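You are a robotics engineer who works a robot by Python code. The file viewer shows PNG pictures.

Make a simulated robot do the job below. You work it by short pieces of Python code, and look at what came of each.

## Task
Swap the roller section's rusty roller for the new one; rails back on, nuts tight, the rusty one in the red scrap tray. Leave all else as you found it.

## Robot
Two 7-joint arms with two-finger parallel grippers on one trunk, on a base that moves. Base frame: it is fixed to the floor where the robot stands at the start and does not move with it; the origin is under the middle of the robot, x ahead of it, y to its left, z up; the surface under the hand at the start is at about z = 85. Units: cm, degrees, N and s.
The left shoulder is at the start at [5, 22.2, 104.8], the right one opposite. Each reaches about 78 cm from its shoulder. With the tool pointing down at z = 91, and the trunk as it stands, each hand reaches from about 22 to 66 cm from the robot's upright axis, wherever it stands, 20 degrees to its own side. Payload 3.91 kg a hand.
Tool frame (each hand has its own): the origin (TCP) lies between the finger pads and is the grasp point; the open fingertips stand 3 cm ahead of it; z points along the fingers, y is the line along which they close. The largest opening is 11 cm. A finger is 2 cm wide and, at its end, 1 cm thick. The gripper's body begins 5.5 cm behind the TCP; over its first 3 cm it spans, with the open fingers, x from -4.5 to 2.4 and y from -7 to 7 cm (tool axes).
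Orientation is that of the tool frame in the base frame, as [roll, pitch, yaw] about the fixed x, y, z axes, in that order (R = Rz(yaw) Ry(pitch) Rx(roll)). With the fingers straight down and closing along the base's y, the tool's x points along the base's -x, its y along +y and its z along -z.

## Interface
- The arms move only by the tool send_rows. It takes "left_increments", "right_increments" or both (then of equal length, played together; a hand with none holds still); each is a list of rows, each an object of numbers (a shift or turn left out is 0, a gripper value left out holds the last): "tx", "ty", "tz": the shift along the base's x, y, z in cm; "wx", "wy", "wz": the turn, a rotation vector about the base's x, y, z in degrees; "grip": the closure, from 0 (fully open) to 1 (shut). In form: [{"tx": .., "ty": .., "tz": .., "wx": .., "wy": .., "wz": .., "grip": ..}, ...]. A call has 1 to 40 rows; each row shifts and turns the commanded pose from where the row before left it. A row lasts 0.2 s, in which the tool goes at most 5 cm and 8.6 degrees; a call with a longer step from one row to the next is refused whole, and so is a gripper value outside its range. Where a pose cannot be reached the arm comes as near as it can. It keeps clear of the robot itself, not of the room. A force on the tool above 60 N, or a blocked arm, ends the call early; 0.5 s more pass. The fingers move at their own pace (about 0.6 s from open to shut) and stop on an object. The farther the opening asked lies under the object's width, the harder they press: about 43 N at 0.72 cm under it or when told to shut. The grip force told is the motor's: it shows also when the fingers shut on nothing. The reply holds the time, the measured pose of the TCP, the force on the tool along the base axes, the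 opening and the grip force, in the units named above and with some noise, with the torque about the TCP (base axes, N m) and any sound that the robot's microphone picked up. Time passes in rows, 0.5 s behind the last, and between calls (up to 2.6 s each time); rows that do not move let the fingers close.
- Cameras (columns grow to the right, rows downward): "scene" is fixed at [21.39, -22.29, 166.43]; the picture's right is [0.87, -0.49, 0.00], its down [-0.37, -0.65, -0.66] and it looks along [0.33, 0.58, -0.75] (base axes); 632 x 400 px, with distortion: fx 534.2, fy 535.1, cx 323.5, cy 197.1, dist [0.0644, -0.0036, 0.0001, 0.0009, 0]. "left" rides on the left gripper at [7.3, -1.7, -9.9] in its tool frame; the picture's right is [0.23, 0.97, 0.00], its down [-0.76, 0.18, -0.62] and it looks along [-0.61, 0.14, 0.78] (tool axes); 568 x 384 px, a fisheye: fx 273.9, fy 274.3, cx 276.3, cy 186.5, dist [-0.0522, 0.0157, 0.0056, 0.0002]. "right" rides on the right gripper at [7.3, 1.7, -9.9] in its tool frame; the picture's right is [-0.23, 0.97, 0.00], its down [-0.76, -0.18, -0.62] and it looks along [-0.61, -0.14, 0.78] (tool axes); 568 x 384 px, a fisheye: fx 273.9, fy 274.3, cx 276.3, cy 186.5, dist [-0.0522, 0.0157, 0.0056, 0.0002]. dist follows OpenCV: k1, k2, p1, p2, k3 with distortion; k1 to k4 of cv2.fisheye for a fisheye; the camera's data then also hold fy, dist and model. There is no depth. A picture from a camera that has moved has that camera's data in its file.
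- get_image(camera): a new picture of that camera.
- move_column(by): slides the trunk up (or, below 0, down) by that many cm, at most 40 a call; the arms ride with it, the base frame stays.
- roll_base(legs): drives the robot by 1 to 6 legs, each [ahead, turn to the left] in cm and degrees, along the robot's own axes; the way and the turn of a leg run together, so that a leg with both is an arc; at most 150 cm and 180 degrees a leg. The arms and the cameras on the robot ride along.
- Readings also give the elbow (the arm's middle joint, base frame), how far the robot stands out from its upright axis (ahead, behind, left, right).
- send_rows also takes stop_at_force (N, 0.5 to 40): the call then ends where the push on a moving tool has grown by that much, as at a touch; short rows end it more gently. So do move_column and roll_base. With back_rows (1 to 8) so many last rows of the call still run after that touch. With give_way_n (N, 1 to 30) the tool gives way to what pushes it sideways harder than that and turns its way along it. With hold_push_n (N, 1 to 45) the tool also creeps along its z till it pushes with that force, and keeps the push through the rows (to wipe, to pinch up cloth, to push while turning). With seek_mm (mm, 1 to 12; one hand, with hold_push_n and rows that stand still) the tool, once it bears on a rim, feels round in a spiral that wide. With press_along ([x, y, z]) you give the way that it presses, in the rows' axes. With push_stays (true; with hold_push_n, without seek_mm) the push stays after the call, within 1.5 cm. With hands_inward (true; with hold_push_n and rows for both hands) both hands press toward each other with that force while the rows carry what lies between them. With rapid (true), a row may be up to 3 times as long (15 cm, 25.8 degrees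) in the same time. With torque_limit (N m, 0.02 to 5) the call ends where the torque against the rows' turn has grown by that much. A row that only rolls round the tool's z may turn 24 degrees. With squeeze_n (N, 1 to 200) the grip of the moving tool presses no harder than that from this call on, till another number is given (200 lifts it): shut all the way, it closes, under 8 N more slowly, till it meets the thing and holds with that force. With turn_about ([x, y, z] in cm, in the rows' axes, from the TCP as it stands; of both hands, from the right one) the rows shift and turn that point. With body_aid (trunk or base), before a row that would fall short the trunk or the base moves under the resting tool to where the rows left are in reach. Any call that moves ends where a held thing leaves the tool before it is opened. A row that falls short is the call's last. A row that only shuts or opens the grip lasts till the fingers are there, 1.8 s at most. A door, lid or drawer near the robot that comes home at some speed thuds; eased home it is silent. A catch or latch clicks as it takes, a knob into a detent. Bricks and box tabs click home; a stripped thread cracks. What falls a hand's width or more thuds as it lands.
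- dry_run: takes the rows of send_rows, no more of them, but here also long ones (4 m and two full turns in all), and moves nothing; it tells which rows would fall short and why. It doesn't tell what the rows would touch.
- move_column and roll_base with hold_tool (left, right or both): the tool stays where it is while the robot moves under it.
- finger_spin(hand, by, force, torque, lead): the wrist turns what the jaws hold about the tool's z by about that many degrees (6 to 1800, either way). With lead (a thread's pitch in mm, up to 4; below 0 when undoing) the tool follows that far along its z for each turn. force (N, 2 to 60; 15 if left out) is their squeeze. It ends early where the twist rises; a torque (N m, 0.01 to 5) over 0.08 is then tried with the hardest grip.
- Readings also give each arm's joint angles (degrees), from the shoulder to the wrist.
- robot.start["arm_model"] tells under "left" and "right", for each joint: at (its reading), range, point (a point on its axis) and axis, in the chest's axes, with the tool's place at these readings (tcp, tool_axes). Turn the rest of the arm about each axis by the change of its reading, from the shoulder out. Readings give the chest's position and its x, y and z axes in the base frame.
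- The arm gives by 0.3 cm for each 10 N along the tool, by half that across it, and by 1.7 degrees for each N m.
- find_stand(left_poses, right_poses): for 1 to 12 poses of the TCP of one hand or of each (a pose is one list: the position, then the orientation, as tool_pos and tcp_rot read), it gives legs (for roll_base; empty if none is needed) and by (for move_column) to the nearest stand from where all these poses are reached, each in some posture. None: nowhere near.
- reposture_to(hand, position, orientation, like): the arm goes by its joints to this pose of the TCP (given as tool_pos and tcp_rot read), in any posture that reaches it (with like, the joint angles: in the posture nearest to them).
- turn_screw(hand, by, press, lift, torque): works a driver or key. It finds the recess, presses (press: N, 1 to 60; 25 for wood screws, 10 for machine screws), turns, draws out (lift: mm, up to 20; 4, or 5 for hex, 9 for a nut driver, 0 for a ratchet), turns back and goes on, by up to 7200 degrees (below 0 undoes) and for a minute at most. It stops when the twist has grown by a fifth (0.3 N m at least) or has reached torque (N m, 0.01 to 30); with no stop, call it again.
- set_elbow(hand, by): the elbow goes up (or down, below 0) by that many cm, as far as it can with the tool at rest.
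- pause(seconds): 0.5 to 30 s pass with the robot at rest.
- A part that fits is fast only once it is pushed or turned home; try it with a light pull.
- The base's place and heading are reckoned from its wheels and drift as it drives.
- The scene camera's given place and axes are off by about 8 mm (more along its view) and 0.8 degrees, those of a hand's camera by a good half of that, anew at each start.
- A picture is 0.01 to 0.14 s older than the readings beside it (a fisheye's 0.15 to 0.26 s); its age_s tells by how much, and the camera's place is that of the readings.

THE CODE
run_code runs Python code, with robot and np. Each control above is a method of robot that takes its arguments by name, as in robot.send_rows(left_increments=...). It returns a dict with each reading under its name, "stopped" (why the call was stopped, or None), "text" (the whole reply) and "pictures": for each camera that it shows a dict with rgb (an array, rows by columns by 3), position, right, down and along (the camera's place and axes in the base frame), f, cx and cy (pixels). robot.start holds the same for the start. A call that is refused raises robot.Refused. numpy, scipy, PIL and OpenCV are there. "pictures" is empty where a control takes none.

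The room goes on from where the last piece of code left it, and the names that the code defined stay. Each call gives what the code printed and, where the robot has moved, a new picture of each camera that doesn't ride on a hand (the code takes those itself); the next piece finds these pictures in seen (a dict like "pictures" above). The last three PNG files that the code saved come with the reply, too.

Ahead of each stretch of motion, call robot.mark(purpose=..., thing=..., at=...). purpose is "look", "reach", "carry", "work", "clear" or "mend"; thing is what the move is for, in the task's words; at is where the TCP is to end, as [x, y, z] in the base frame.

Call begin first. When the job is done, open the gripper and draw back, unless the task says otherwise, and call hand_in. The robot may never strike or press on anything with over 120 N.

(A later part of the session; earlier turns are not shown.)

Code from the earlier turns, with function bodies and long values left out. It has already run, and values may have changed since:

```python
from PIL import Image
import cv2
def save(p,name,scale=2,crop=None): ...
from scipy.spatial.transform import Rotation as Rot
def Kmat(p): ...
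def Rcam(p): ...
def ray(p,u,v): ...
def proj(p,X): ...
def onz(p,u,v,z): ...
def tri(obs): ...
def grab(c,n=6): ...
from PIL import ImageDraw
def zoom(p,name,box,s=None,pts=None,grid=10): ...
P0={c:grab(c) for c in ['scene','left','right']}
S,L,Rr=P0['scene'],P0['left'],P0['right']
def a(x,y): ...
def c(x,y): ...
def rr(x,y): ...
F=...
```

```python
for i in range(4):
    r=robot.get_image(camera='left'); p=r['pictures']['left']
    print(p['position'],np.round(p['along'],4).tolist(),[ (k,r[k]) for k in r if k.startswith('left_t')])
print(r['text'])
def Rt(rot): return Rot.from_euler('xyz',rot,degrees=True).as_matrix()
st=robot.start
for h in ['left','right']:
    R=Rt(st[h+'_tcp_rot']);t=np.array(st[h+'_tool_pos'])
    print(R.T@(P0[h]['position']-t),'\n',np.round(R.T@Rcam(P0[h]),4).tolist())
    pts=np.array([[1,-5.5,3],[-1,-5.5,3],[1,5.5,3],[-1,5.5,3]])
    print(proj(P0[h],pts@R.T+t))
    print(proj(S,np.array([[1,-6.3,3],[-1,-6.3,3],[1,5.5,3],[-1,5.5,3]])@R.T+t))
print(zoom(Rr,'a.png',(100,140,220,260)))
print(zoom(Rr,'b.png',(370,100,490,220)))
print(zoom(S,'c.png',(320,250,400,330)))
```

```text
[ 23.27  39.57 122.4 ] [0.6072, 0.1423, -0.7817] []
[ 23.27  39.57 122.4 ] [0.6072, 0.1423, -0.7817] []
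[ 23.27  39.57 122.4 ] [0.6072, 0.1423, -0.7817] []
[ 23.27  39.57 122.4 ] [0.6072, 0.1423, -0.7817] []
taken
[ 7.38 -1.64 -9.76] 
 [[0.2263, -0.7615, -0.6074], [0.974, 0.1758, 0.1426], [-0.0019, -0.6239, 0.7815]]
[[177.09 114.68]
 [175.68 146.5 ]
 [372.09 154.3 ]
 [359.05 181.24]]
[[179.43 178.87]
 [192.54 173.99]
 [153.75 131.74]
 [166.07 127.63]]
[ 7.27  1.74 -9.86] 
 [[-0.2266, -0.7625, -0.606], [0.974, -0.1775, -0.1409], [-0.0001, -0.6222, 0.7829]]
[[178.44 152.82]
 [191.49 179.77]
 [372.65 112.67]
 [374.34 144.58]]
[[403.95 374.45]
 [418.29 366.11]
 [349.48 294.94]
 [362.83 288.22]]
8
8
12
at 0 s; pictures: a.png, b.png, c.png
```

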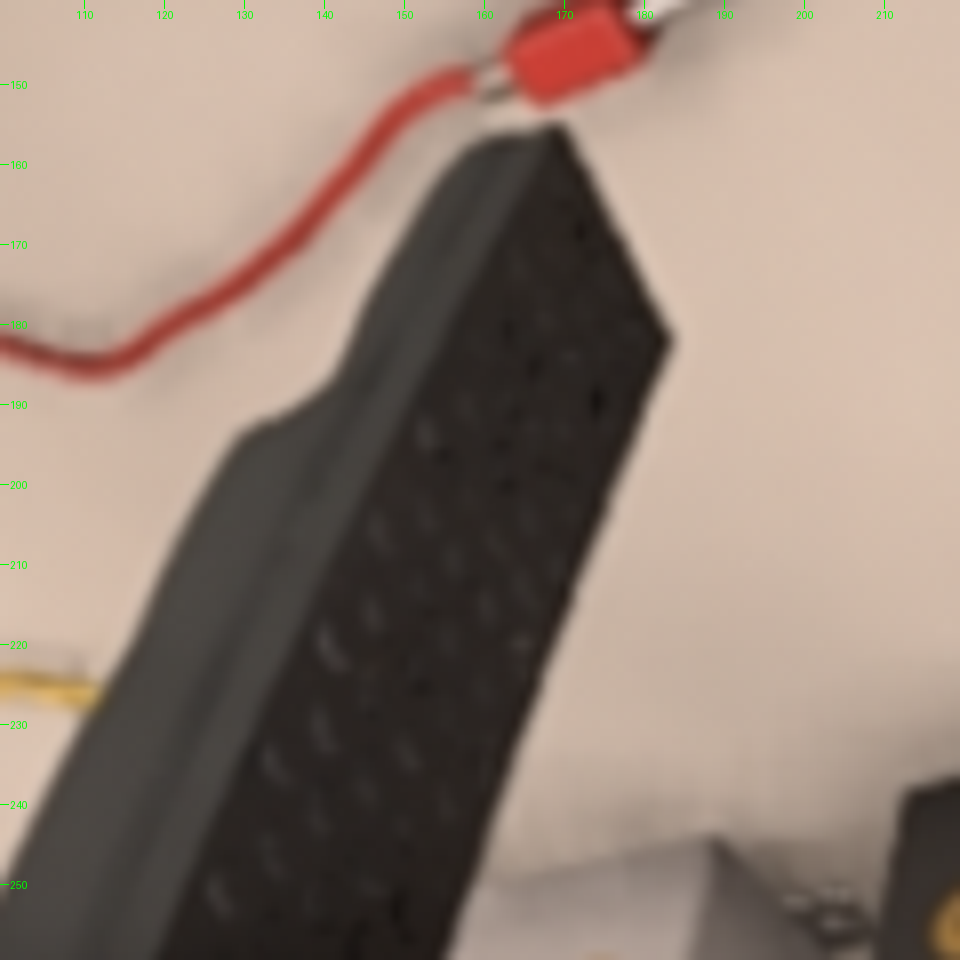

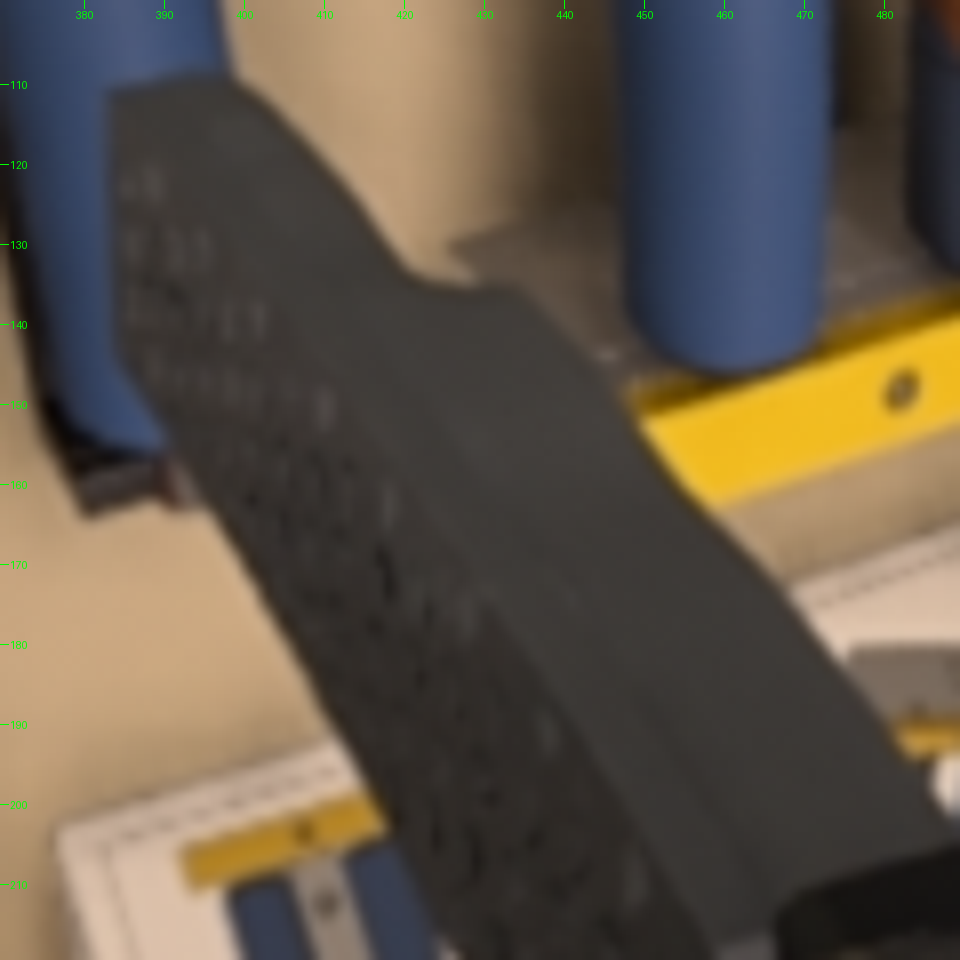

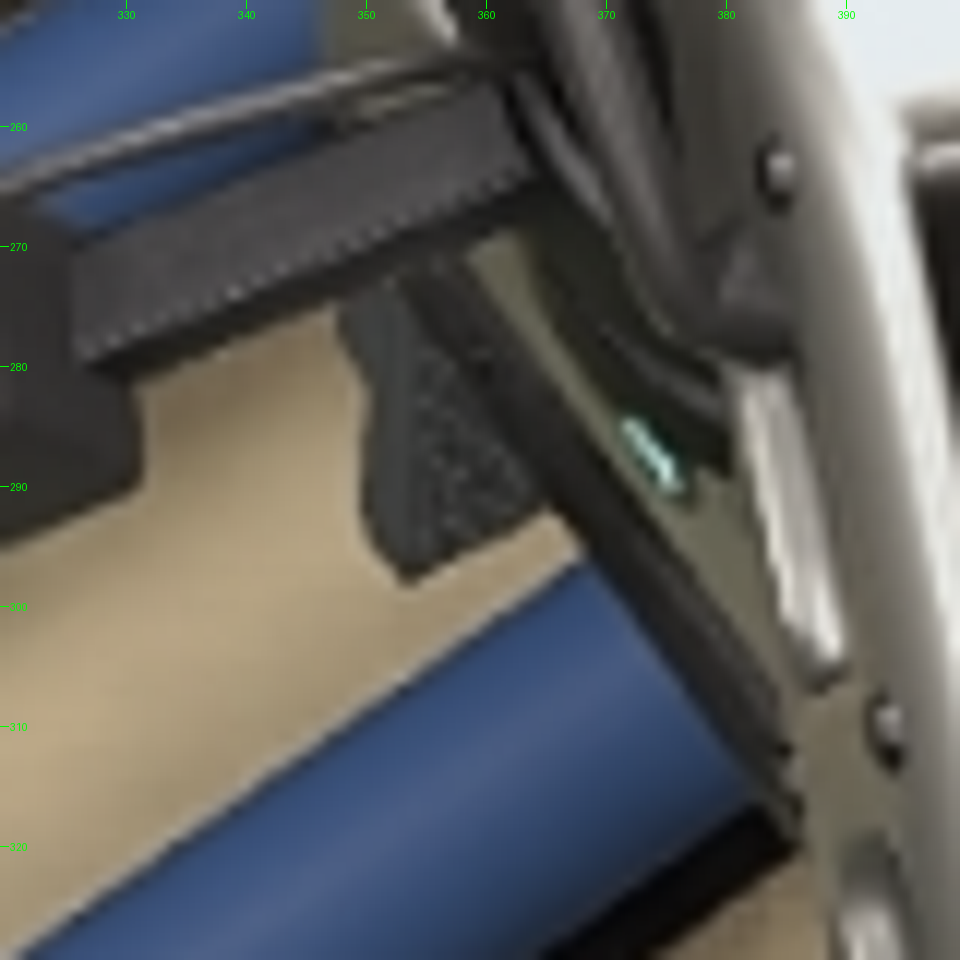

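```python
from scipy.optimize import least_squares
def orth(M):
    u,s,vt=np.linalg.svd(M); return u@vt
MR={'right':orth(np.array([[-0.2266,-0.7625,-0.606],[0.974,-0.1775,-0.1409],[0,-0.6222,0.7829]])),
    'left':orth(np.array([[0.2266,-0.7625,-0.606],[0.974,0.1775,0.1409],[0,-0.6222,0.7829]]))}
MT={'right':np.array([7.3,1.7,-9.9]),'left':np.array([7.3,-1.7,-9.9])}
for c_ in P0: P0[c_]['cam']=c_
_g=grab
def grab(c,n=5):
    ims=[]
    for i in range(n):
        p=robot.get_image(camera=c)['pictures'][c]; ims.append(p['rgb'].astype(float))
    p=dict(p); p['rgb']=np.clip(np.mean(ims,0)+.5,0,255).astype(np.uint8); p['cam']=c; return p
def toolof(p):
    R=orth(Rcam(p))@MR[p['cam']].T; return R,p['position']-R@MT[p['cam']]
PR={} # name:(value,sigma)
def par(n,v,s): PR[n]=(np.atleast_1d(np.array(v,float)),np.broadcast_to(np.array(s,float),np.atleast_1d(v).shape))
par('scene',[0]*7,[.6,.6,1.3,.6,.6,.6,.004]); par('left',[0]*7,[.35,.35,.8,.35,.35,.35,.004]); par('right',[0]*7,[.35,.35,.8,.35,.35,.35,.004])
def corr(p,V=None):
    V=V or SOL; e=V[p['cam']]; q=dict(p); R=orth(Rcam(p))
    q['position']=p['position']+R@e[:3]; R2=R@Rot.from_rotvec(e[3:6],degrees=True).as_matrix()
    if p.get('id') in V:
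        d=V[p['id']]; q['position']=q['position']+d[:3]; R2=Rot.from_rotvec(d[3:],degrees=True).as_matrix()@R2
    q['right'],q['down'],q['along']=R2.T; q['f']=p['f']*(1+e[6]); q['fy']=p['fy']*(1+e[6]); return q
par('O',[45,34,91],5); par('yaw',5,10); par('hs',10.5,3); par('hl',14.5,3); par('hw',1.2,1); par('pin',7,2); par('nh',2,1)
def FW(V,a,b,c):
    y=np.radians(V['yaw'][0]); a,b,c=[float(np.squeeze(x)) for x in (a,b,c)]
    return V['O']+np.array([a*np.cos(y)-b*np.sin(y),a*np.sin(y)+b*np.cos(y),c])
OBS=[]
def ob(name,p,fn,uv,s=0.6): OBS.append(('pt',name,p,fn,np.array(uv,float),s))
def obl(name,p,fn,uv,s=0.6): OBS.append(('ln',name,p,fn,np.array(uv,float),s))
def TP(p,X):
    R,t=toolof(p); return R@np.array(X,float)+t
def resid(V,detail=False):
    out=[];cc={}
    for k,n,p,fn,uv,s in OBS:
        if id(p) not in cc: cc[id(p)]=corr(p,V)
        q=cc[id(p)]
        if k=='pt': e=proj(q,fn(V))[0]-uv
        else:
            A,B=fn(V)[:2]; nn=np.cross(A-q['position'],B-q['position']); nn/=np.linalg.norm(nn); e=np.array([nn@ray(q,*uv)*q['f']])
        if detail: print(n,p['cam'],p.get('id',''),e,end=' | ')
        out.append(e/s)
    return np.concatenate(out)
SOL=None
def solve(detail=True):
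    global SOL,SIG
    names=list(PR); idx=np.cumsum([0]+[len(PR[n][0]) for n in names])
    x0=np.concatenate([PR[n][0] for n in names]); sg=np.concatenate([PR[n][1] for n in names])
    xs=np.concatenate([SOL[n] if SOL and n in SOL else PR[n][0] for n in names])
    un=lambda x:{n:x[idx[i]:idx[i+1]] for i,n in enumerate(names)}
    r=least_squares(lambda x:np.r_[resid(un(x)),(x-x0)/sg],xs,x_scale=sg,loss='soft_l1',f_scale=2.,max_nfev=30)
    SOL=un(r.x); SIG=un(np.sqrt(np.diag(np.linalg.inv(r.jac.T@r.jac))))
    if detail: resid(SOL,True)
    print('\ncost',r.cost,len(r.fun))
    for n in names: print(n,np.round(SOL[n],3).tolist(),SIG[n])
par('fg',[1,5.5,3],[.04,.03,.04])
def fing(p,sx,sy,uv,uv2=None,half=None):
    g=lambda V:(V['fg'][1] if half is None else half+V['fg'][1]-5.5)
    p=dict(p); p.pop('id',None)
    ob('f',p,lambda V:TP(p,[sx*V['fg'][0],sy*g(V),V['fg'][2]]),uv)
    if uv2: obl('fl',p,lambda V:(TP(p,[sx*V['fg'][0],sy*g(V),3]),TP(p,[sx*V['fg'][0],sy*g(V),-3])),uv2,1.)
fing(L,1,-1,(183.1,107.6),(118.9,202.3));fing(L,-1,-1,(181,140.1),(143.5,206.4));fing(L,1,1,(381.9,150.9),(432.6,252.6));fing(L,-1,1,(368.5,177.3),(396.8,250.1))
fing(Rr,1,-1,(169.9,154.5),(119,259));fing(Rr,-1,-1,(183.9,182.1),(155,259));fing(Rr,1,1,(382.6,110.9));fing(Rr,-1,1,(384.1,143.9),(426.5,219))
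ob('sf',S,lambda V:TP(Rr,[1,5.5,3]),(353.6,298.3))
ob('sf',S,lambda V:TP(L,[0,-6.2,3]),(189.5,182.6),1.)
M={'nutN':lambda V:FW(V,-V['hs'],0,V['nh']),'nutF':lambda V:FW(V,V['hs'],0,V['nh']),
'pinNL':lambda V:FW(V,-V['hs'],V['pin'],0),'pinNR':lambda V:FW(V,-V['hs'],-V['pin'],0),'pinFL':lambda V:FW(V,V['hs'],V['pin'],0),'pinFR':lambda V:FW(V,V['hs'],-V['pin'],0)}
for r_,sr in (('N',-1),('F',1)):
  for e_,se in (('L',1),('R',-1)):
    for s_,ss in (('near',-1),('far',1)):
        M[f'{r_} {e_} {s_}']=(lambda sr,se,ss:lambda V:FW(V,sr*V['hs']+ss*V['hw'],se*V['hl'],0))(sr,se,ss)
F['nutN']=[(S,234.6,244.8),c(708,197)]; F['nutF']=[(S,336,186.3),(Rr,519.8,142.6)]; F['pinFR']=[(Rr,482.3,148.2)]
for k,o in F.items():
    if k in M:
        for p,u,v in o: ob(k,p,M[k],(u,v))
solve()
```

```text
f left  [-0.36  0.34] | fl left  [0.24] | f left  [-0.27 -0.44] | fl left  [1.] | f left  [-0.08 -0.18] | fl left  [0.05] | f left  [ 0.19 -0.2 ] | fl left  [-0.14] | f right  [ 0.13 -0.27] | fl right  [-0.57] | f right  [0.1  0.08] | fl right  [0.32] | f right  [ 0.26 -0.16] | f right  [-0.24  0.31] | fl right  [-0.3] | sf scene  [ 0.22 -0.01] | sf scene  [-0.13 -0.84] | nutN scene  [0.2  0.53] | nutN left  [-0.32  0.64] | pinNL scene  [0.44 0.11] | pinNL left  [ 0.13 -0.24] | pinNR scene  [0.25 0.39] | pinNR left  [ 0.58 -0.24] | pinFL scene  [-0.15  0.28] | pinFL left  [0.69 0.19] | pinFL right  [-0.11  0.61] | nutF scene  [-0.13  0.58] | nutF right  [-0.27  0.98] | N L near scene  [-0.33 -0.38] | N L near left  [-0.06  0.34] | N L far scene  [ 0.37 -0.11] | N L far left  [-0.15 -0.33] | N R near scene  [-0.49 -0.06] | N R near left  [-0.09  0.02] | N R far scene  [-0.04 -0.31] | N R far left  [-0.11 -0.45] | F L near scene  [-0.22 -0.46] | F L near left  [0.23 0.65] | F L near right  [ 0.97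 -2.65] | F L far scene  [-0.13 -0.25] | F L far left  [-0.76 -0.14] | F L far right  [-0.67 -0.51] | pinFR right  [0.12 0.12] | 
cost 23.701843115264097 112
scene [0.228, -0.141, -0.164, 0.298, -0.543, 0.616, -0.0] [0.33 0.3  0.47 0.2  0.24 0.21 0.  ]
left [-0.327, 0.092, 0.506, -0.167, -0.11, -0.226, -0.001] [0.06 0.05 0.11 0.17 0.22 0.12 0.  ]
right [-0.006, -0.221, 1.404, -0.045, 0.143, -0.078, -0.0] [0.05 0.06 0.1  0.24 0.2  0.11 0.  ]
O [45.486, 34.637, 91.738] [0.11 0.09 0.16]
yaw [7.797] [0.17]
hs [10.981] [0.05]
hl [13.935] [0.05]
hw [1.195] [0.03]
pin [6.966] [0.04]
nh [1.684] [0.1]
fg [0.957, 5.51, 2.99] [0.01 0.03 0.04]
at 0 s; pictures: none, as the robot has not moved
```

```python
def ortho(p,z,xr,yr,name,s=12,grid=5,yaw=0,O=(0,0),ret=False):
    q=corr(p)
    xs=np.arange(xr[1],xr[0],-1/s); ys=np.arange(yr[1],yr[0],-1/s)
    X,Y=np.meshgrid(xs,ys,indexing='ij'); ca,sa=np.cos(np.radians(yaw)),np.sin(np.radians(yaw))
    uv=proj(q,np.c_[O[0]+ca*X.ravel()-sa*Y.ravel(),O[1]+sa*X.ravel()+ca*Y.ravel(),np.full(X.size,z)]).astype(np.float32).reshape(*X.shape,2)
    arr=cv2.remap(p['rgb'],uv[...,0],uv[...,1],cv2.INTER_CUBIC)
    im=Image.fromarray(arr); d=ImageDraw.Draw(im)
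    for x in np.arange(np.ceil(xr[0]/grid)*grid,xr[1],grid):
        d.text((2,(xr[1]-x)*s-5),'%g'%x,fill=(0,255,0))
        for y in np.arange(np.ceil(yr[0]/grid)*grid,yr[1],grid):
            u,v=(yr[1]-y)*s,(xr[1]-x)*s; d.line([u-3,v,u+3,v],fill=(0,255,0)); d.line([u,v-3,u,v+3],fill=(0,255,0))
    for y in np.arange(np.ceil(yr[0]/grid)*grid,yr[1],grid): d.text(((yr[1]-y)*s-5,2),'%g'%y,fill=(0,255,0))
    if name: im.save(name)
    if ret: return im
ortho(S,85,(22,90),(-20,65),'a.png'); ortho(L,85,(22,70),(-20,65),'b.png'); ortho(Rr,85,(22,90),(-20,65),'c.png')
```

```text
at 0 s; pictures: a.png, b.png, c.png
```

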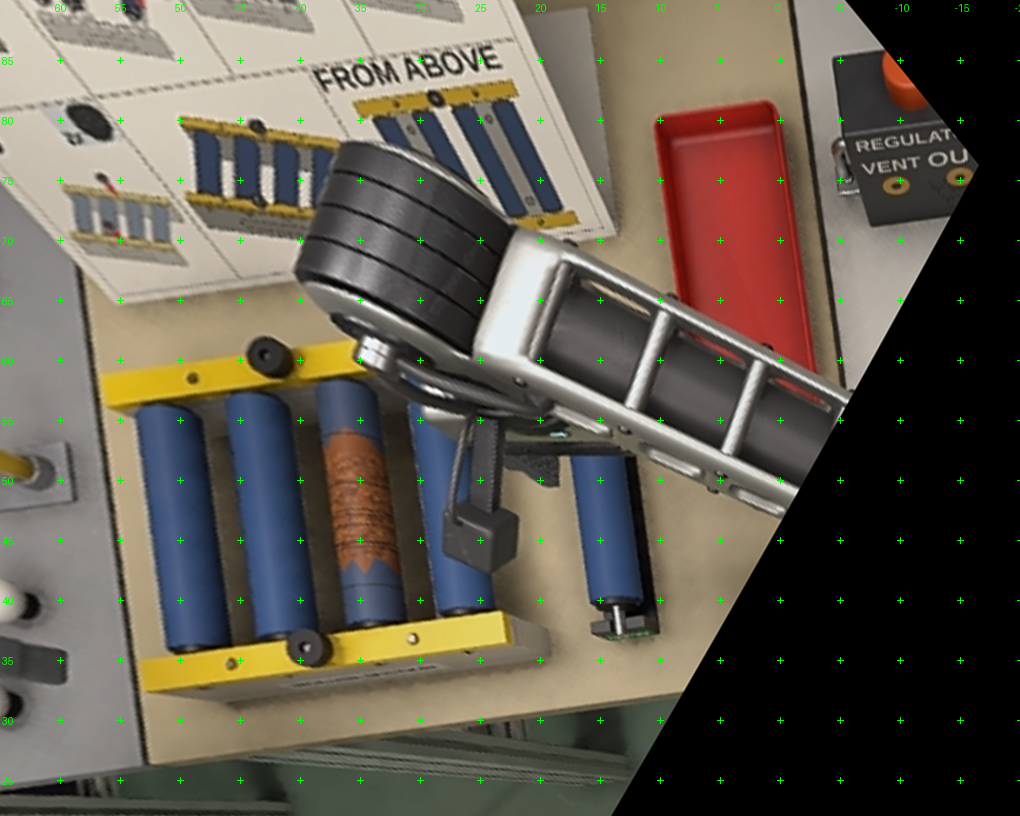

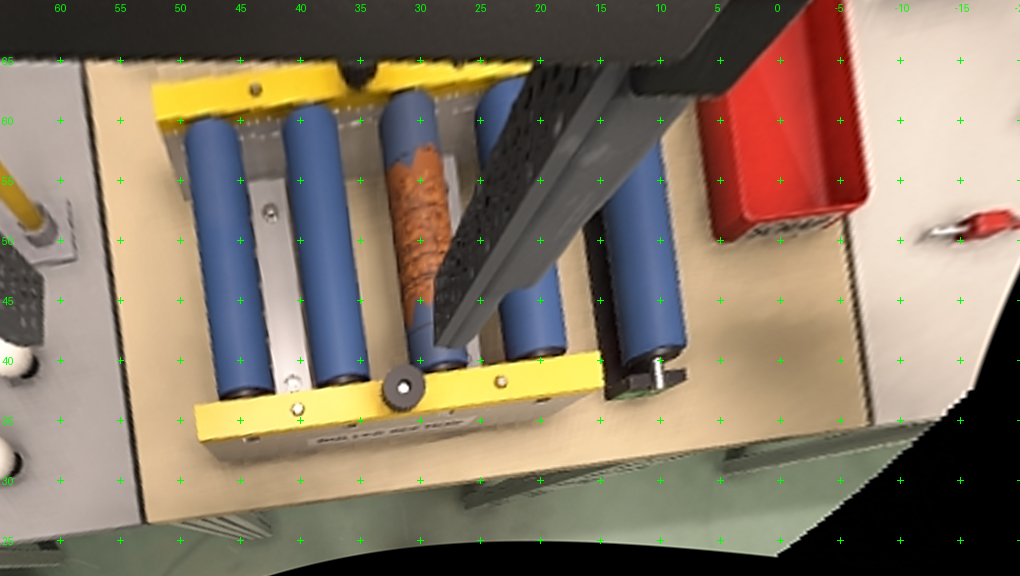

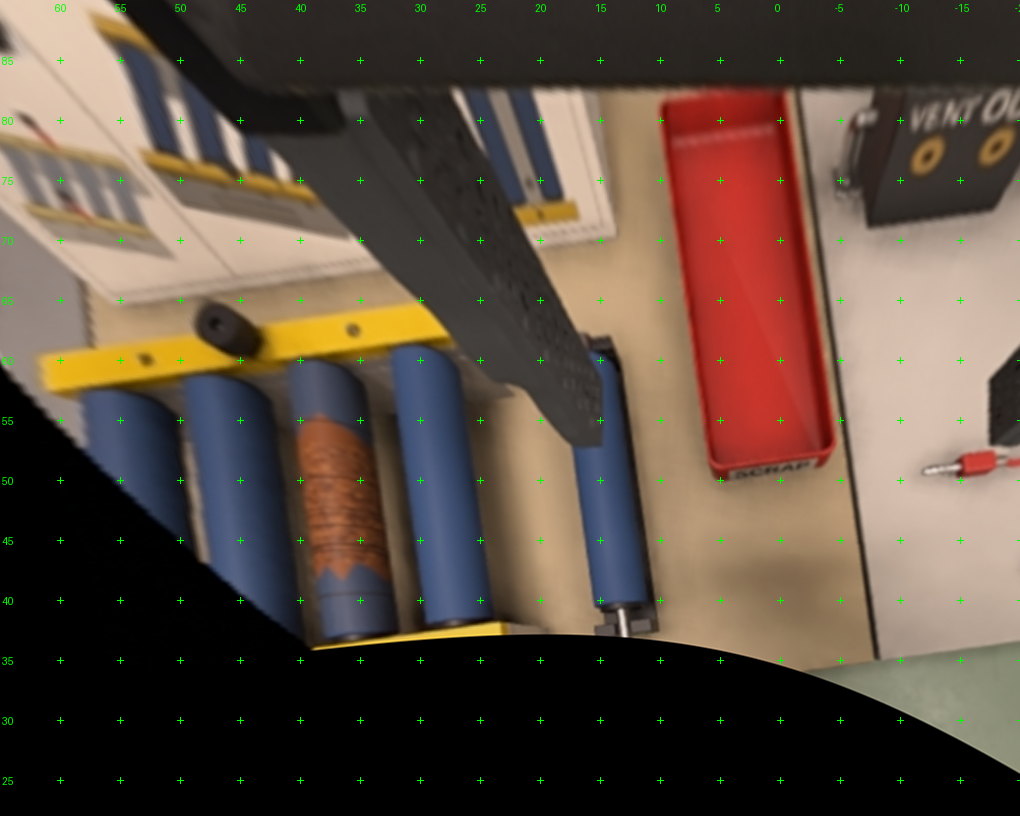

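```python
from scipy.ndimage import map_coordinates, gaussian_filter1d
def resid(V,detail=False):
    out=[];cc={};grp={}
    for k,n,p,fn,uv,s in OBS:
        if id(p) not in cc: cc[id(p)]=corr(p,V)
        q=cc[id(p)]
        if k=='pt': e=proj(q,fn(V))[0]-uv
        elif k=='ln':
            A,B=fn(V)[:2]; nn=np.cross(A-q['position'],B-q['position']); nn/=np.linalg.norm(nn); e=rays(q,uv)@nn*q['f']
        elif k=='cyl':
            A,B,r=fn(V); D=rays(q,uv); nn=np.cross(D,B-A); nn/=np.linalg.norm(nn,axis=1)[:,None]
            e=(np.abs(nn@(A-q['position']))-r)*q['f']/np.linalg.norm((A+B)/2-q['position'])
        elif k=='circ':
            C,r=fn(V); D=rays(q,uv); X=q['position']+D*((C[2]-q['position'][2])/D[:,2])[:,None]
            e=(np.linalg.norm(X-C,axis=1)-r)*q['f']/np.linalg.norm(C-q['position'])
        grp.setdefault((n,p.get('id',p['cam'])),[]).extend(e)
        out.append(e/s)
    if detail: print(' | '.join('%s %s %.2f'%(k[0],k[1],np.sqrt(np.mean(np.square(v)))) for k,v in grp.items()))
    return np.concatenate(out)
def rays(p,uv):
    pt=np.array(uv,float).reshape(-1,1,2)
    if p['model']=='fisheye': n=cv2.fisheye.undistortPoints(pt,Kmat(p),np.array(p['dist']).reshape(4,1))[:,0]
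    else: n=cv2.undistortPoints(pt,Kmat(p),np.array(p['dist']))[:,0]
    d=np.c_[n,np.ones(len(n))]@Rcam(p).T; return d/np.linalg.norm(d,axis=1)[:,None]
def edge(ch,uv,n,w=3,sign=0):
    t=np.arange(-w-2,w+2.01,.1); v=map_coordinates(ch,[uv[1]+t*n[1],uv[0]+t*n[0]],order=1,mode='nearest')
    g=gaussian_filter1d(v,6,order=1); g=np.abs(g) if sign==0 else g*sign
    g[np.abs(t)>w]=0; i=np.argmax(g); return uv+t[i]*n,t[i],g[i]*10
def cyl_edges(p,A,B,r,fr,side,w=3):
    q=corr(p); im=p['rgb'].astype(float); ch=im[...,2]-im[...,0]; out=[]
    ax=(B-A)/np.linalg.norm(B-A)
    for f in fr:
        C=A+(B-A)*f; v=q['position']-C; v-=ax*(v@ax); d=np.linalg.norm(v); v/=d; n=np.cross(ax,v)*side
        X=C+r*(v*r/d+n*np.sqrt(1-(r/d)**2)); uv=proj(q,X)[0]; t=proj(q,X+ax*.1)[0]-uv; nn=np.array([-t[1],t[0]]); nn/=np.linalg.norm(nn)
        if nn@(proj(q,X+n*.1)[0]-uv)<0: nn=-nn
        e,dt,g=edge(ch,uv,nn,w,-1)
        if g>8 and abs(dt)<w-.1: out.append(e)
    return np.array(out)
par('rz',-1.1,1);par('rr',1.8,.5);par('rp',7,.5);par('nw',[-21.2,-3.5,0],[2,2,.5])
def ROL(i): return lambda V:(FW(V,-9,(1.5-i)*V['rp'],V['rz']),FW(V,9,(1.5-i)*V['rp'],V['rz']),V['rr'][0])
NEW=lambda V:(FW(V,-9,V['nw'][0]-V['nw'][2],V['nw'][1]),FW(V,9,V['nw'][0]+V['nw'][2],V['nw'][1]),V['rr'][0])
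for n in PR: SOL.setdefault(n,PR[n][0])
for it in range(2):
    OBS[:]=[o for o in OBS if o[0]!='cyl']; allp={'scene':[],'left':[],'right':[]}
    for p,nm,fn,lo,hi in [(S,'r0',ROL(0),.1,.9),(S,'r1',ROL(1),.15,.9),(L,'r0',ROL(0),.1,.9),(L,'r1',ROL(1),.1,.9),(Rr,'r3',ROL(3),.1,.9),(S,'new',NEW,.1,.55),(L,'new',NEW,.1,.45),(Rr,'new',NEW,.1,.5)]:
        for sd in (1,-1):
            e=cyl_edges(p,*fn(SOL),np.linspace(lo,hi,5),sd,5 if it==0 else 3)
            if len(e): OBS.append(('cyl',nm,p,fn,e,.8)); allp[p['cam']]+=list(e)
    solve(it==1)
zoom(S,'a.png',(180,135,390,385),pts=allp['scene']);zoom(L,'b.png',(60,50,340,250),pts=allp['left']);zoom(Rr,'c.png',(220,0,568,270),pts=allp['right'])
```

```text
cost 29.251569366153404 196
scene [0.234, -0.157, -0.141, 0.274, -0.546, 0.629, -0.0] [0.31 0.27 0.42 0.18 0.22 0.2  0.  ]
left [-0.339, 0.101, 0.507, -0.136, -0.064, -0.238, -0.002] [0.05 0.05 0.11 0.16 0.2  0.12 0.  ]
right [-0.003, -0.208, 1.394, 0.001, 0.127, -0.08, 0.0] [0.05 0.06 0.1  0.23 0.19 0.1  0.  ]
O [45.476, 34.613, 91.725] [0.11 0.08 0.15]
yaw [7.753] [0.16]
hs [10.975] [0.05]
hl [13.952] [0.05]
hw [1.195] [0.03]
pin [6.976] [0.04]
nh [1.691] [0.1]
fg [0.957, 5.512, 2.988] [0.01 0.03 0.04]
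rz [-1.467] [0.07]
rr [1.936] [0.02]
rp [6.989] [0.03]
nw [-21.098, -4.002, 0.015] [0.07 0.11 0.1 ]
f left 0.27 | fl left 0.51 | f right 0.21 | fl right 0.44 | sf scene 0.50 | nutN scene 0.40 | nutN left 0.56 | pinNL scene 0.30 | pinNL left 0.12 | pinNR scene 0.38 | pinNR left 0.36 | pinFL scene 0.21 | pinFL left 0.31 | pinFL right 0.43 | nutF scene 0.42 | nutF right 0.72 | N L near scene 0.41 | N L near left 0.36 | N L far scene 0.28 | N L far left 0.25 | N R near scene 0.33 | N R near left 0.18 | N R far scene 0.12 | N R far left 0.44 | F L near scene 0.40 | F L near left 0.44 | F L near right 2.00 | F L far scene 0.23 | F L far left 0.73 | F L far right 0.61 | pinFR right 0.07 | r0 scene 0.06 | r1 scene 0.11 | r0 left 0.22 | r1 left 0.24 | r3 right 0.33 | new scene 0.09 | new left 0.63 | new right 0.12

cost 29.441778357761454 198
scene [0.247, -0.148, -0.121, 0.278, -0.555, 0.632, -0.0] [0.31 0.27 0.42 0.18 0.22 0.2  0.  ]
left [-0.343, 0.103, 0.505, -0.131, -0.05, -0.24, -0.001] [0.05 0.05 0.11 0.16 0.2  0.12 0.  ]
right [-0.001, -0.207, 1.394, 0.007, 0.121, -0.081, -0.0] [0.05 0.06 0.1  0.23 0.19 0.1  0.  ]
O [45.476, 34.618, 91.721] [0.11 0.08 0.15]
yaw [7.759] [0.16]
hs [10.975] [0.05]
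hl [13.952] [0.05]
hw [1.195] [0.03]
pin [6.977] [0.04]
nh [1.691] [0.1]
fg [0.957, 5.512, 2.988] [0.01 0.03 0.04]
rz [-1.467] [0.07]
rr [1.935] [0.02]
rp [6.988] [0.03]
nw [-21.103, -4.011, -0.001] [0.07 0.11 0.09]
at 0 s; pictures: a.png, b.png, c.png
```

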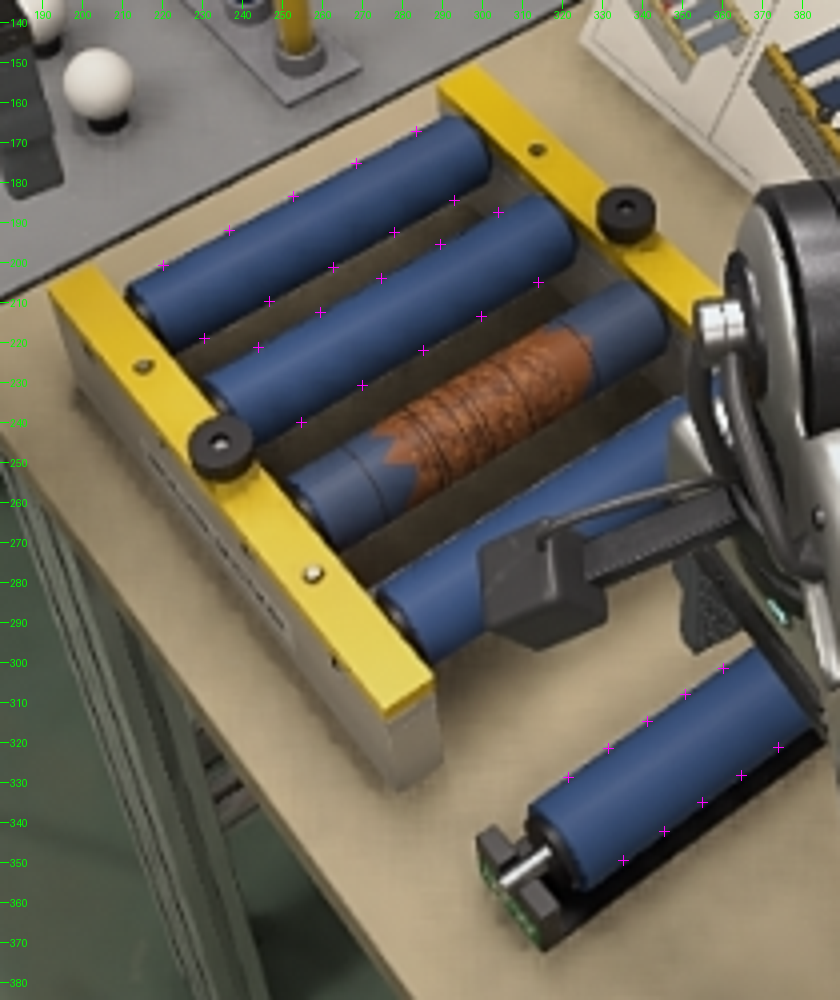

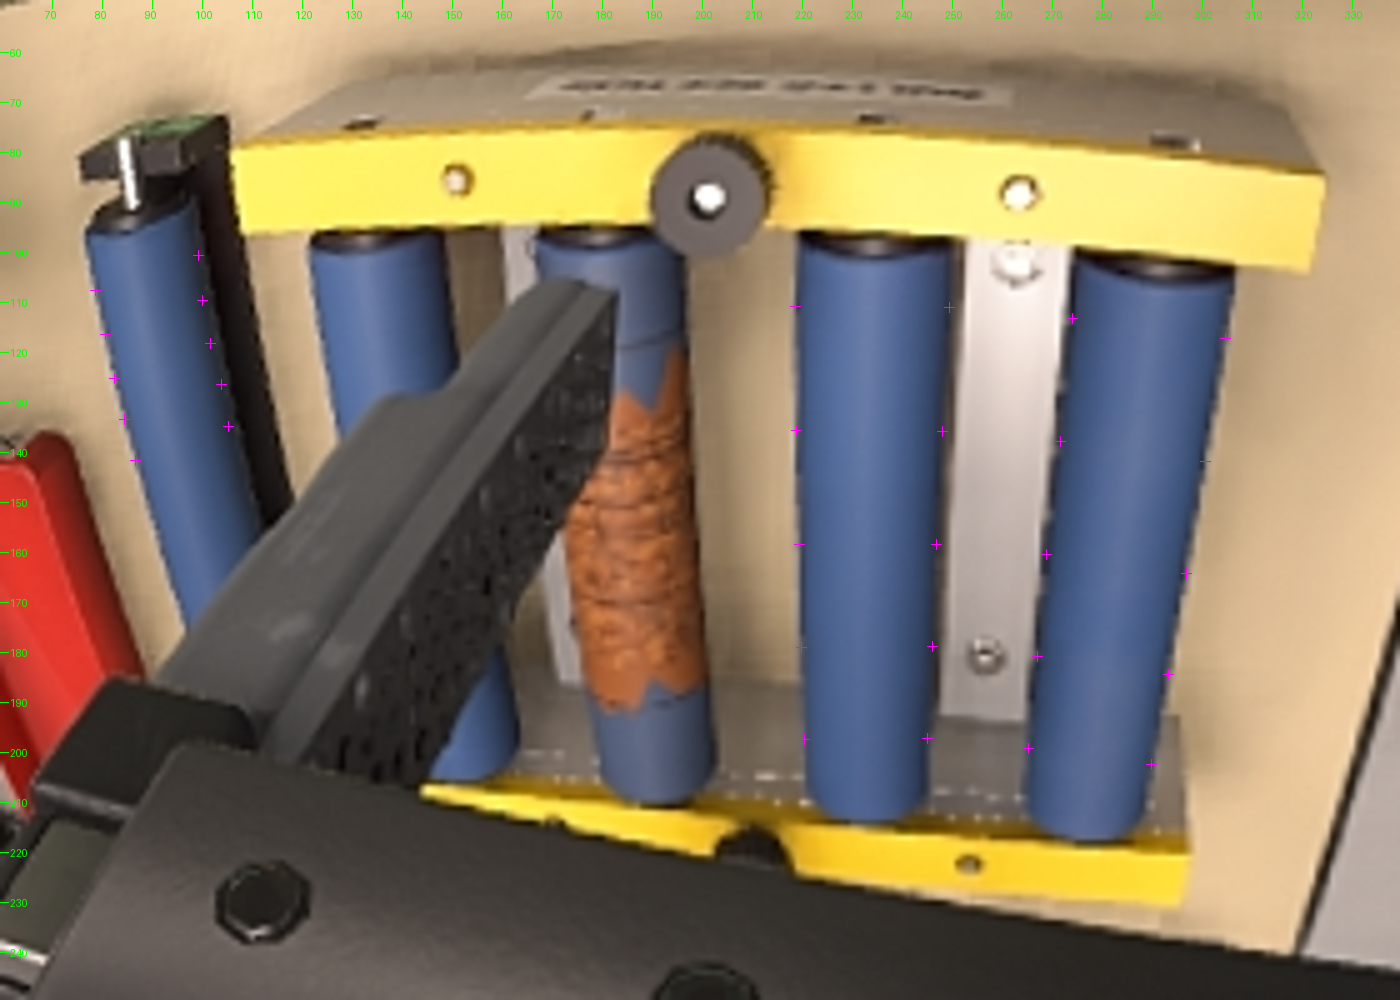

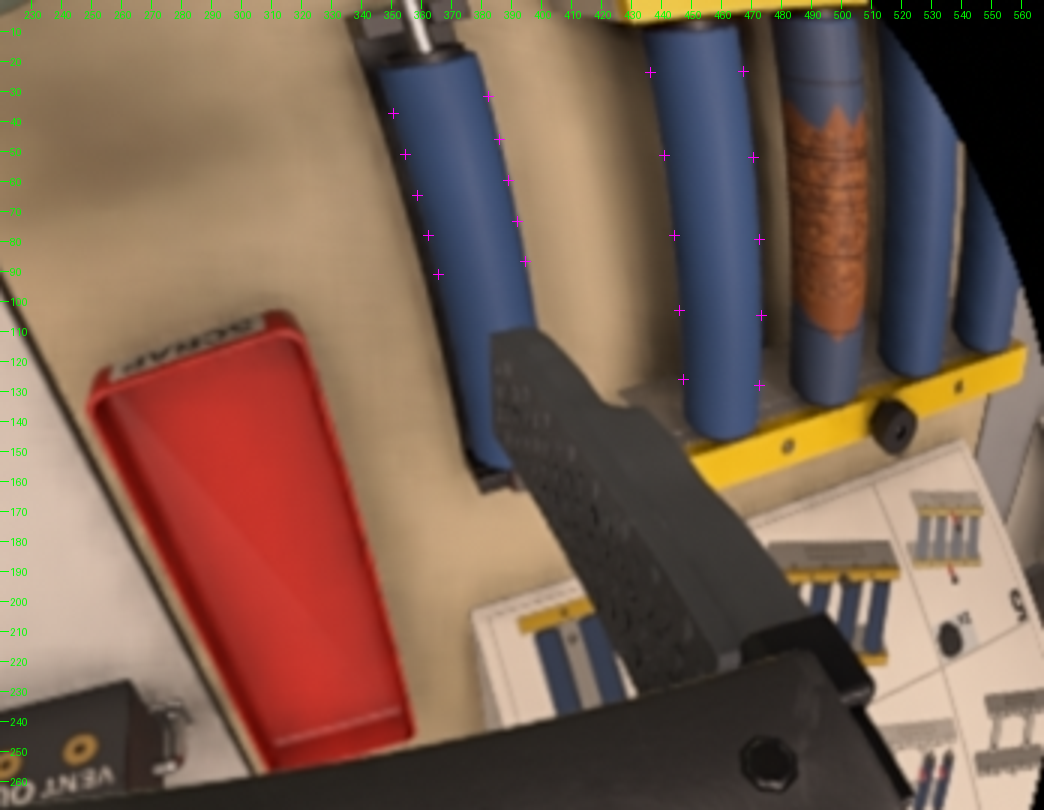

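```python
from scipy.spatial.transform import Slerp
LAST=dict(robot.start)
def W(a,b,z): 
    X=FW(SOL,a,b,0); X[2]=z; return X
def toF(X):
    y=np.radians(SOL['yaw'][0]); d=np.array(X,float)-SOL['O']; return np.array([d[0]*np.cos(y)+d[1]*np.sin(y),-d[0]*np.sin(y)+d[1]*np.cos(y),X[2]])
def RD(yaw,lean=0):  # fingers down; lean: fingers lean toward tool -x
    return Rot.from_euler('xyz',[180,0,yaw],degrees=True)*Rot.from_euler('y',-lean,degrees=True)
def pose(h='left'): return np.array(LAST[h+'_tool_pos'],float),Rot.from_euler('xyz',LAST[h+'_tcp_rot'],degrees=True)
def G(w): return float(np.clip(1-w/11.,0,1))
def plan(wps,h='left',v=4.,w=8.,blend=3.,start=None,ease=2.):
    p0,R0=start or pose(h); g0=G(LAST[h+'_grip_width'])
    Ps=[p0];Rs=[R0];Gs=[g0];useg=False
    for wp in wps:
        wp=list(wp)+[None]*2
        Ps.append(np.array(wp[0],float)); Rs.append(wp[1] if wp[1] is not None else Rs[-1]); Gs.append(G(wp[2]) if wp[2] is not None else Gs[-1]); useg|=wp[2] is not None
    n=len(Ps)-1; Ps=np.array(Ps); s=np.linspace(0,n,200*n+1)
    X=np.array([np.interp(s,range(n+1),Ps[:,k]) for k in range(3)]).T
    for i in range(1,n):
        l0=np.linalg.norm(Ps[i]-Ps[i-1]);l1=np.linalg.norm(Ps[i+1]-Ps[i])
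        if min(l0,l1)<1e-3 or blend<=0: continue
        f0=min(.5,blend/l0);f1=min(.5,blend/l1); A=Ps[i]+(Ps[i-1]-Ps[i])*f0;B=Ps[i]+(Ps[i+1]-Ps[i])*f1
        m=(s>=i-f0)&(s<=i+f1); t=np.interp(s[m],[i-f0,i,i+f1],[0,.5,1])[:,None]; X[m]=(1-t)**2*A+2*t*(1-t)*Ps[i]+t*t*B
    sl=Slerp(range(n+1),Rot.concatenate(Rs)); Q=sl(s)
    d=np.maximum(np.linalg.norm(np.diff(X,axis=0),axis=1)/v,np.degrees((Q[1:]*Q[:-1].inv()).magnitude())/w)+1e-9
    m=np.r_[0,np.cumsum(d)]; N=int(np.ceil(m[-1]+ease))
    sp=np.minimum(1,np.minimum(np.arange(N)+.5,N-np.arange(N)-.5)/max(ease,.5)); u=np.r_[0,np.cumsum(sp)]/sp.sum()*m[-1]
    ss=np.clip(np.interp(u,m,s),0,n); XX=np.array([np.interp(ss,s,X[:,k]) for k in range(3)]).T; QQ=sl(ss); gg=np.interp(ss,range(n+1),Gs)
    rows=[]
    for i in range(N):
        t=XX[i+1]-XX[i]; rv=(QQ[i+1]*QQ[i].inv()).as_rotvec(degrees=True)
        r=dict(zip(['tx','ty','tz','wx','wy','wz'],[round(float(x),4) for x in np.r_[t,rv]]))
        if useg: r['grip']=round(float(gg[i+1]),4)
        rows.append(r)
    return rows
def rep(r,h='left',full=False):
    LAST.update(r)
    if full: print(r['text']); return r
    print('t',r.get('time_s'),'stop:',r['stopped'],'| pos',r[h+'_tool_pos'],'F',toF(r[h+'_tool_pos']),'rot',r[h+'_tcp_rot'],'| f',r[h+'_ft_force'],'tq',r[h+'_ft_torque'],'| w',r[h+'_grip_width'],r[h+'_grip_force'],'| j',r[h+'_joint angles'],{k:r[k] for k in r if k not in robot.start})
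    return r
def go(wps,h='left',v=4.,w=8.,blend=3.,start=None,ease=2.,full=False,**kw):
    return rep(robot.send_rows(**{h+'_increments':plan(wps,h,v,w,blend,start,ease)},**kw),h,full)
def longrows(wps,h='left'):
    p,R=pose(h); rows=[]
    for X,Q in wps:
        rows.append(dict(zip(['tx','ty','tz','wx','wy','wz'],[float(x) for x in np.r_[X-p,(Q*R.inv()).as_rotvec(degrees=True)]]))); p,R=X,Q
    return rows
Y=SOL['yaw'][0]; RA=RD(90+Y); RB=RD(180+Y)
q=corr(Rr)
for uv in [(249,134),(323,107),(358,245)]: print('tray rim',[toF(onz(q,*uv,z)) for z in (87,87.5,88)])
print('tray corner',toF(tri([(q,358,245),(corr(S),519,258)])[0]), 'sheet top',[toF(onz(corr(S),564,123,z)) for z in (105,110,115)],toF(onz(corr(S),466,268,85)))
print(RD(180+Y,20).as_matrix()[:,2])
print(robot.dry_run(left_increments=longrows([(W(-11,0,100),RA),(W(-11,0,95),RA),(W(-4.5,-15.8,100),RA),(W(-4.5,-15.8,88.7),RA),(W(11,0,100),RA),(W(11,0,94),RA),(W(0,17.5,100),RB),(W(0,17.5,88),RB),(W(0,-3.5,92),RB),(W(-2,-27.2,100),RB),(W(-2,-27.2,88),RB)]))['text'])
for ln in (15,20,25):
    print(ln,robot.dry_run(left_increments=longrows([(W(0,-3.5,92),RD(180+Y,ln)),(W(0,-3.5,100),RD(180+Y,ln)),(W(14,-34.2,98),RD(180+Y,ln)),(W(14,-34.2,89),RD(180+Y,ln))]))['text'])
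print(robot.dry_run(right_increments=[{'tx':-3,'ty':-19}])['text'])
```

```text
tray rim [array([  0.96, -39.07,  87.  ]), array([  0.74, -38.92,  87.5 ]), array([  0.52, -38.78,  88.  ])]
tray rim [array([  0.63, -28.8 ,  87.  ]), array([  0.41, -28.82,  87.5 ]), array([  0.19, -28.83,  88.  ])]
tray rim [array([ 29.47, -29.21,  87.  ]), array([ 28.81, -29.22,  87.5 ]), array([ 28.14, -29.23,  88.  ])]
tray corner [ 29.67 -29.17  86.9 ] sheet top [array([ 44.35, -20.93, 105.  ]), array([ 38.21, -23.55, 110.  ]), array([ 32.07, -26.18, 115.  ])] [ 21.94 -24.21  85.  ]
[ 0.34  0.05 -0.94]
left hand would fall short: row 10, 11 (row 10: joint 1, 2 at its end (1 is at the shoulder); short by 7.0 cm and 0.0 degrees; the last pose is in reach with the trunk moved by 5.0 cm; with body_aid the robot looks for a place from which the rows are in reach)
15 left hand would fall short: row 3, 4 (row 3: joint 1, 2 at its end (1 is at the shoulder); short by 17.7 cm and 0.0 degrees; another posture of the arm reaches the last pose; with body_aid the robot looks for a place from which the rows are in reach)
20 left hand would fall short: row 3, 4 (row 3: joint 1, 2 at its end (1 is at the shoulder); short by 16.7 cm and 0.0 degrees; another posture of the arm reaches the last pose; with body_aid the robot looks for a place from which the rows are in reach)
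25 left hand would fall short: row 3, 4 (row 3: joint 1, 2 at its end (1 is at the shoulder); short by 15.8 cm and 0.0 degrees; another posture of the arm reaches the last pose; with body_aid the robot looks for a place from which the rows are in reach)
every row is in reach
at 0 s; pictures: scene
```

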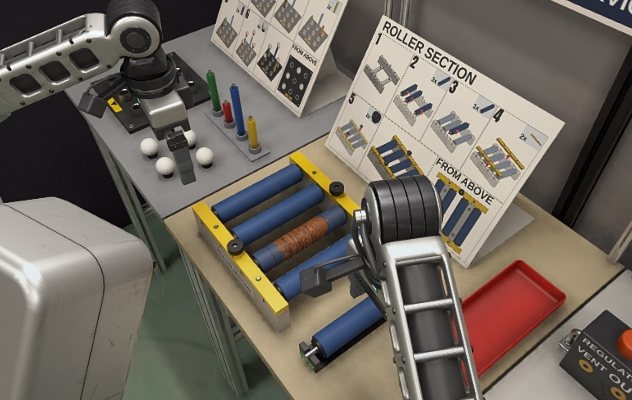

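```python
AM=robot.start['arm_model']
def fk(h,q,dz=0):
    m=AM[h]; R=np.eye(3); t=np.zeros(3); pts=[]
    for i in range(7):
        ax=np.array(m['axis'][i]); pt=np.array(m['point'][i]); pts.append(R@pt+t)
        Ri=Rot.from_rotvec(ax/np.linalg.norm(ax)*np.radians(q[i]-m['at'][i])).as_matrix()
        t=R@(pt-Ri@pt)+t; R=R@Ri
    C=np.array([0,0,104.78+dz])
    return R@np.array(m['tcp'])+t+C,R@np.array(m['tool_axes']).T,np.array(pts)+C
def ik(h,X,Q,dz,q0,wm=.02):
    rg=np.array(AM[h]['range']); Rm=Q.as_matrix()
    def f(q):
        p,R,_=fk(h,q,dz); mg=np.minimum(q-rg[:,0],rg[:,1]-q)
        return np.r_[p-X,Rot.from_matrix(R@Rm.T).as_rotvec()*30,wm*10*np.exp(-mg/15)]
    r=least_squares(f,np.clip(q0,rg[:,0]+.1,rg[:,1]-.1),bounds=(rg[:,0],rg[:,1]),max_nfev=60)
    return r.x,np.linalg.norm(r.fun[:6])
KP={'nutN':(W(-11,0,96),RA),'nutNhi':(W(-11,0,101),RA),'nutF':(W(11,0,95),RA),'nutplace':(W(-4.5,-15.8,88.7),RA),'railL':(W(0,17.5,88),RB),'railR':(W(-2,-26.3,88),RB),'rusty':(W(0,-3.5,92),RD(180+Y,20)),'new':(W(0,-21.1,89.5),RB),'tray':(W(14.5,-34,89),RD(180+Y,20)),'trayhi':(W(14.5,-34,97),RD(180+Y,20))}
for dz in (0,6,12):
    print('dz',dz)
    for k,(X,Q) in KP.items():
        o=[]
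        for q0 in ([0,120,10,90,120,-100,0],[100,40,-90,60,90,-90,0],[100,40,90,60,-90,90,0]):
            q_,e=ik('left',X,Q,dz,np.array(q0,float)); o.append('%s %.1f'%(np.round(q_).astype(int).tolist(),e))
        print(' ',k,*o)
```

```text
dz 0
  nutN [-15, 116, 23, 119, 115, -83, -46] 0.0 [133, 76, -117, 119, 106, -98, -40] 0.0 [154, -19, 141, 119, 38, 56, 43] 0.0
  nutNhi [-11, 120, 25, 115, 122, -89, -49] 0.0 [144, 72, -121, 115, 113, -103, -41] 0.0 [96, -23, 66, 109, 75, 115, 8] 4.9
  nutF [-61, 144, 47, 54, 124, -85, -74] 0.0 [111, 40, -115, 54, 110, -91, -71] 0.0 [114, -7, 122, 54, 53, 83, 61] 0.0
  nutplace [-57, 141, 52, 106, 112, -69, -27] 0.0 [109, 44, -109, 106, 102, -81, -24] 0.0 [132, -23, 147, 95, 51, 65, 57] 7.5
  railL [-39, 118, 18, 77, 117, -73, 4] 0.0 [108, 75, -110, 77, 95, -89, 9] 0.0 [111, 4, 113, 77, 63, 73, 116] 0.0
  railR [-66, 147, 65, 101, 108, -71, 70] 4.9 [106, 24, -107, 90, 105, -79, 70] 0.0 [116, -23, 147, 57, 47, 81, 172] 11.6
  rusty [-39, 122, 36, 113, 94, -62, 54] 0.0 [109, 68, -103, 113, 83, -80, 53] 0.0 [142, -22, 145, 113, -111, -41, -59] 0.0
  new [-66, 147, 64, 94, 109, -75, 62] 1.6 [108, 31, -109, 90, 106, -81, 63] 0.0 [122, -23, 147, 69, 46, 75, 166] 7.9
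  tray [-66, 147, 63, 93, 90, -55, 68] 14.9 [93, -3, -94, 37, 80, -77, 49] 0.0 [93, -22, 99, 2, -107, -76, 29] 1.6
  trayhi [-66, 147, 73, 90, 91, -64, 64] 14.1 [102, -6, -96, 30, 88, -83, 44] 0.0 [101, -21, 102, 2, -108, -83, 27] 0.9
dz 6
  nutN [-24, 112, 22, 122, 106, -77, -43] 0.0 [117, 79, -111, 122, 97, -92, -40] 0.0 [144, -18, 142, 122, 49, 48, 35] 0.0
  nutNhi [-17, 115, 23, 120, 113, -82, -45] 0.0 [131, 77, -116, 120, 105, -97, -40] 0.0 [152, -19, 141, 120, 39, 55, 42] 0.0
  nutF [-64, 145, 39, 57, 128, -75, -75] 0.0 [103, 42, -110, 57, 104, -86, -69] 0.0 [109, -8, 123, 57, 57, 77, 59] 0.0
  nutplace [-61, 144, 46, 106, 108, -60, -26] 0.0 [98, 45, -106, 106, 93, -78, -22] 0.0 [123, -23, 147, 95, 58, 58, 53] 7.5
  railL [-47, 121, 13, 76, 123, -61, 2] 0.0 [94, 75, -102, 76, 93, -82, 9] 0.0 [102, 4, 113, 76, 72, 70, 113] 0.0
  railR [-66, 147, 56, 105, 105, -60, 70] 6.5 [96, 24, -106, 89, 96, -77, 72] 0.0 [107, -23, 147, 56, 49, 74, 172] 11.4
  rusty [-44, 125, 30, 114, 87, -51, 60] 0.0 [95, 68, -98, 114, 74, -75, 55] 0.0 [132, -22, 145, 114, -96, -38, -71] 0.0
  new [-66, 147, 54, 98, 108, -64, 62] 3.1 [99, 32, -106, 90, 97, -78, 64] 0.0 [115, -23, 147, 69, 49, 68, 165] 8.0
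  tray [-66, 147, 56, 96, 88, -48, 71] 16.4 [86, -3, -91, 37, 74, -73, 50] 0.0 [85, -21, 26, 2, -38, -71, 30] 1.5
  trayhi [-66, 147, 66, 93, 90, -57, 67] 14.6 [96, -3, -94, 37, 82, -78, 48] 0.0 [95, -22, 100, 2, -108, -78, 28] 1.5
dz 12
  nutN [-33, 114, 19, 123, 99, -66, -41] 0.0 [99, 80, -104, 123, 89, -85, -39] 0.0 [133, -18, 142, 123, 63, 43, 25] 0.0
  nutNhi [-25, 112, 22, 122, 105, -75, -43] 0.0 [114, 79, -110, 123, 96, -91, -40] 0.0 [143, -18, 142, 122, 51, 47, 34] 0.0
  nutF [-66, 147, 29, 61, 134, -63, -76] 0.8 [94, 43, -106, 57, 100, -81, -69] 0.0 [102, -9, 123, 57, 62, 72, 57] 0.0
  nutplace [-66, 147, 40, 105, 104, -51, -24] 0.8 [87, 44, -103, 104, 84, -76, -22] 0.0 [113, -23, 147, 92, 64, 53, 50] 7.1
  railL [-58, 126, 9, 73, 133, -50, -3] 0.0 [79, 73, -95, 73, 91, -74, 8] 0.0 [92, 4, 112, 73, 82, 69, 112] 0.0
  railR [-66, 147, 47, 107, 102, -50, 71] 9.0 [86, 24, -103, 87, 87, -75, 72] 0.0 [99, -23, 147, 54, 50, 67, 172] 10.7
  rusty [-52, 130, 25, 112, 79, -41, 68] 0.0 [81, 68, -92, 112, 66, -70, 57] 0.0 [122, -22, 145, 112, -81, -37, -82] 0.0
  new [-66, 147, 46, 101, 106, -53, 63] 5.5 [89, 31, -104, 88, 89, -76, 65] 0.0 [107, -23, 147, 67, 52, 62, 164] 7.5
  tray [-66, 147, 50, 98, 85, -41, 74] 18.5 [79, -6, -90, 30, 69, -67, 48] 0.0 [79, -21, 14, 2, -28, -65, 32] 0.9
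  trayhi [-66, 147, 59, 95, 88, -50, 70] 15.8 [89, -2, -92, 37, 76, -74, 50] 0.0 [87, -21, 27, 2, -38, -73, 30] 1.6
at 0 s; pictures: none, as the robot has not moved
```

```python
qa=np.array(LAST['left_joint angles'])
qb,e=ik('left',W(-11,0,102.5),RA,0,np.array([140,72,-120,115,113,-103,-41.])); print(qb,e)
for t in np.linspace(0,1,11):
    p,R,pts=fk('left',qa+(qb-qa)*t); print(p,R[:,2],pts[3])
q=corr(L)
print([toF(onz(q,*uv,93.4)) for uv in [(189.6,88.5),(212,88.5),(201,100.8),(201,76.5)]])
```

```text
[ 146.29   70.6  -121.53  112.97  114.47 -103.91  -41.86] 0.0013313517354640097
[ 30.64  41.32 112.55] [-0.  0. -1.] [  3.81  46.37 122.24]
[ 28.44  44.37 110.42] [ 0.04 -0.09 -1.  ] [  0.91  48.14 118.96]
[ 27.32  45.8  107.52] [ 0.06 -0.19 -0.98] [ -0.57  49.6  115.23]
[ 27.38  45.7  104.54] [ 0.07 -0.28 -0.96] [ -0.59  50.72 111.58]
[ 28.42  44.3  102.05] [ 0.06 -0.36 -0.93] [  0.67  51.49 108.5 ]
[ 29.99  41.99 100.39] [ 0.04 -0.39 -0.92] [  2.89  51.93 106.41]
[31.65 39.26 99.63] [ 0.01 -0.39 -0.92] [  5.63  52.03 105.56]
[33.05 36.58 99.64] [-0.02 -0.35 -0.94] [  8.38  51.83 106.04]
[ 34.02  34.44 100.21] [-0.03 -0.26 -0.96] [ 10.67  51.35 107.75]
[ 34.53  33.21 101.18] [-0.03 -0.14 -0.99] [ 12.06  50.64 110.45]
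[ 34.58  33.13 102.5 ] [ 0. -0. -1.] [ 12.26  49.72 113.76]
[array([-11.08,  -1.31,  93.4 ]), array([-11.13,   1.32,  93.4 ]), array([-9.58,  0.02, 93.4 ]), array([-12.54,   0.05,  93.4 ])]
at 0 s; pictures: none, as the robot has not moved
```

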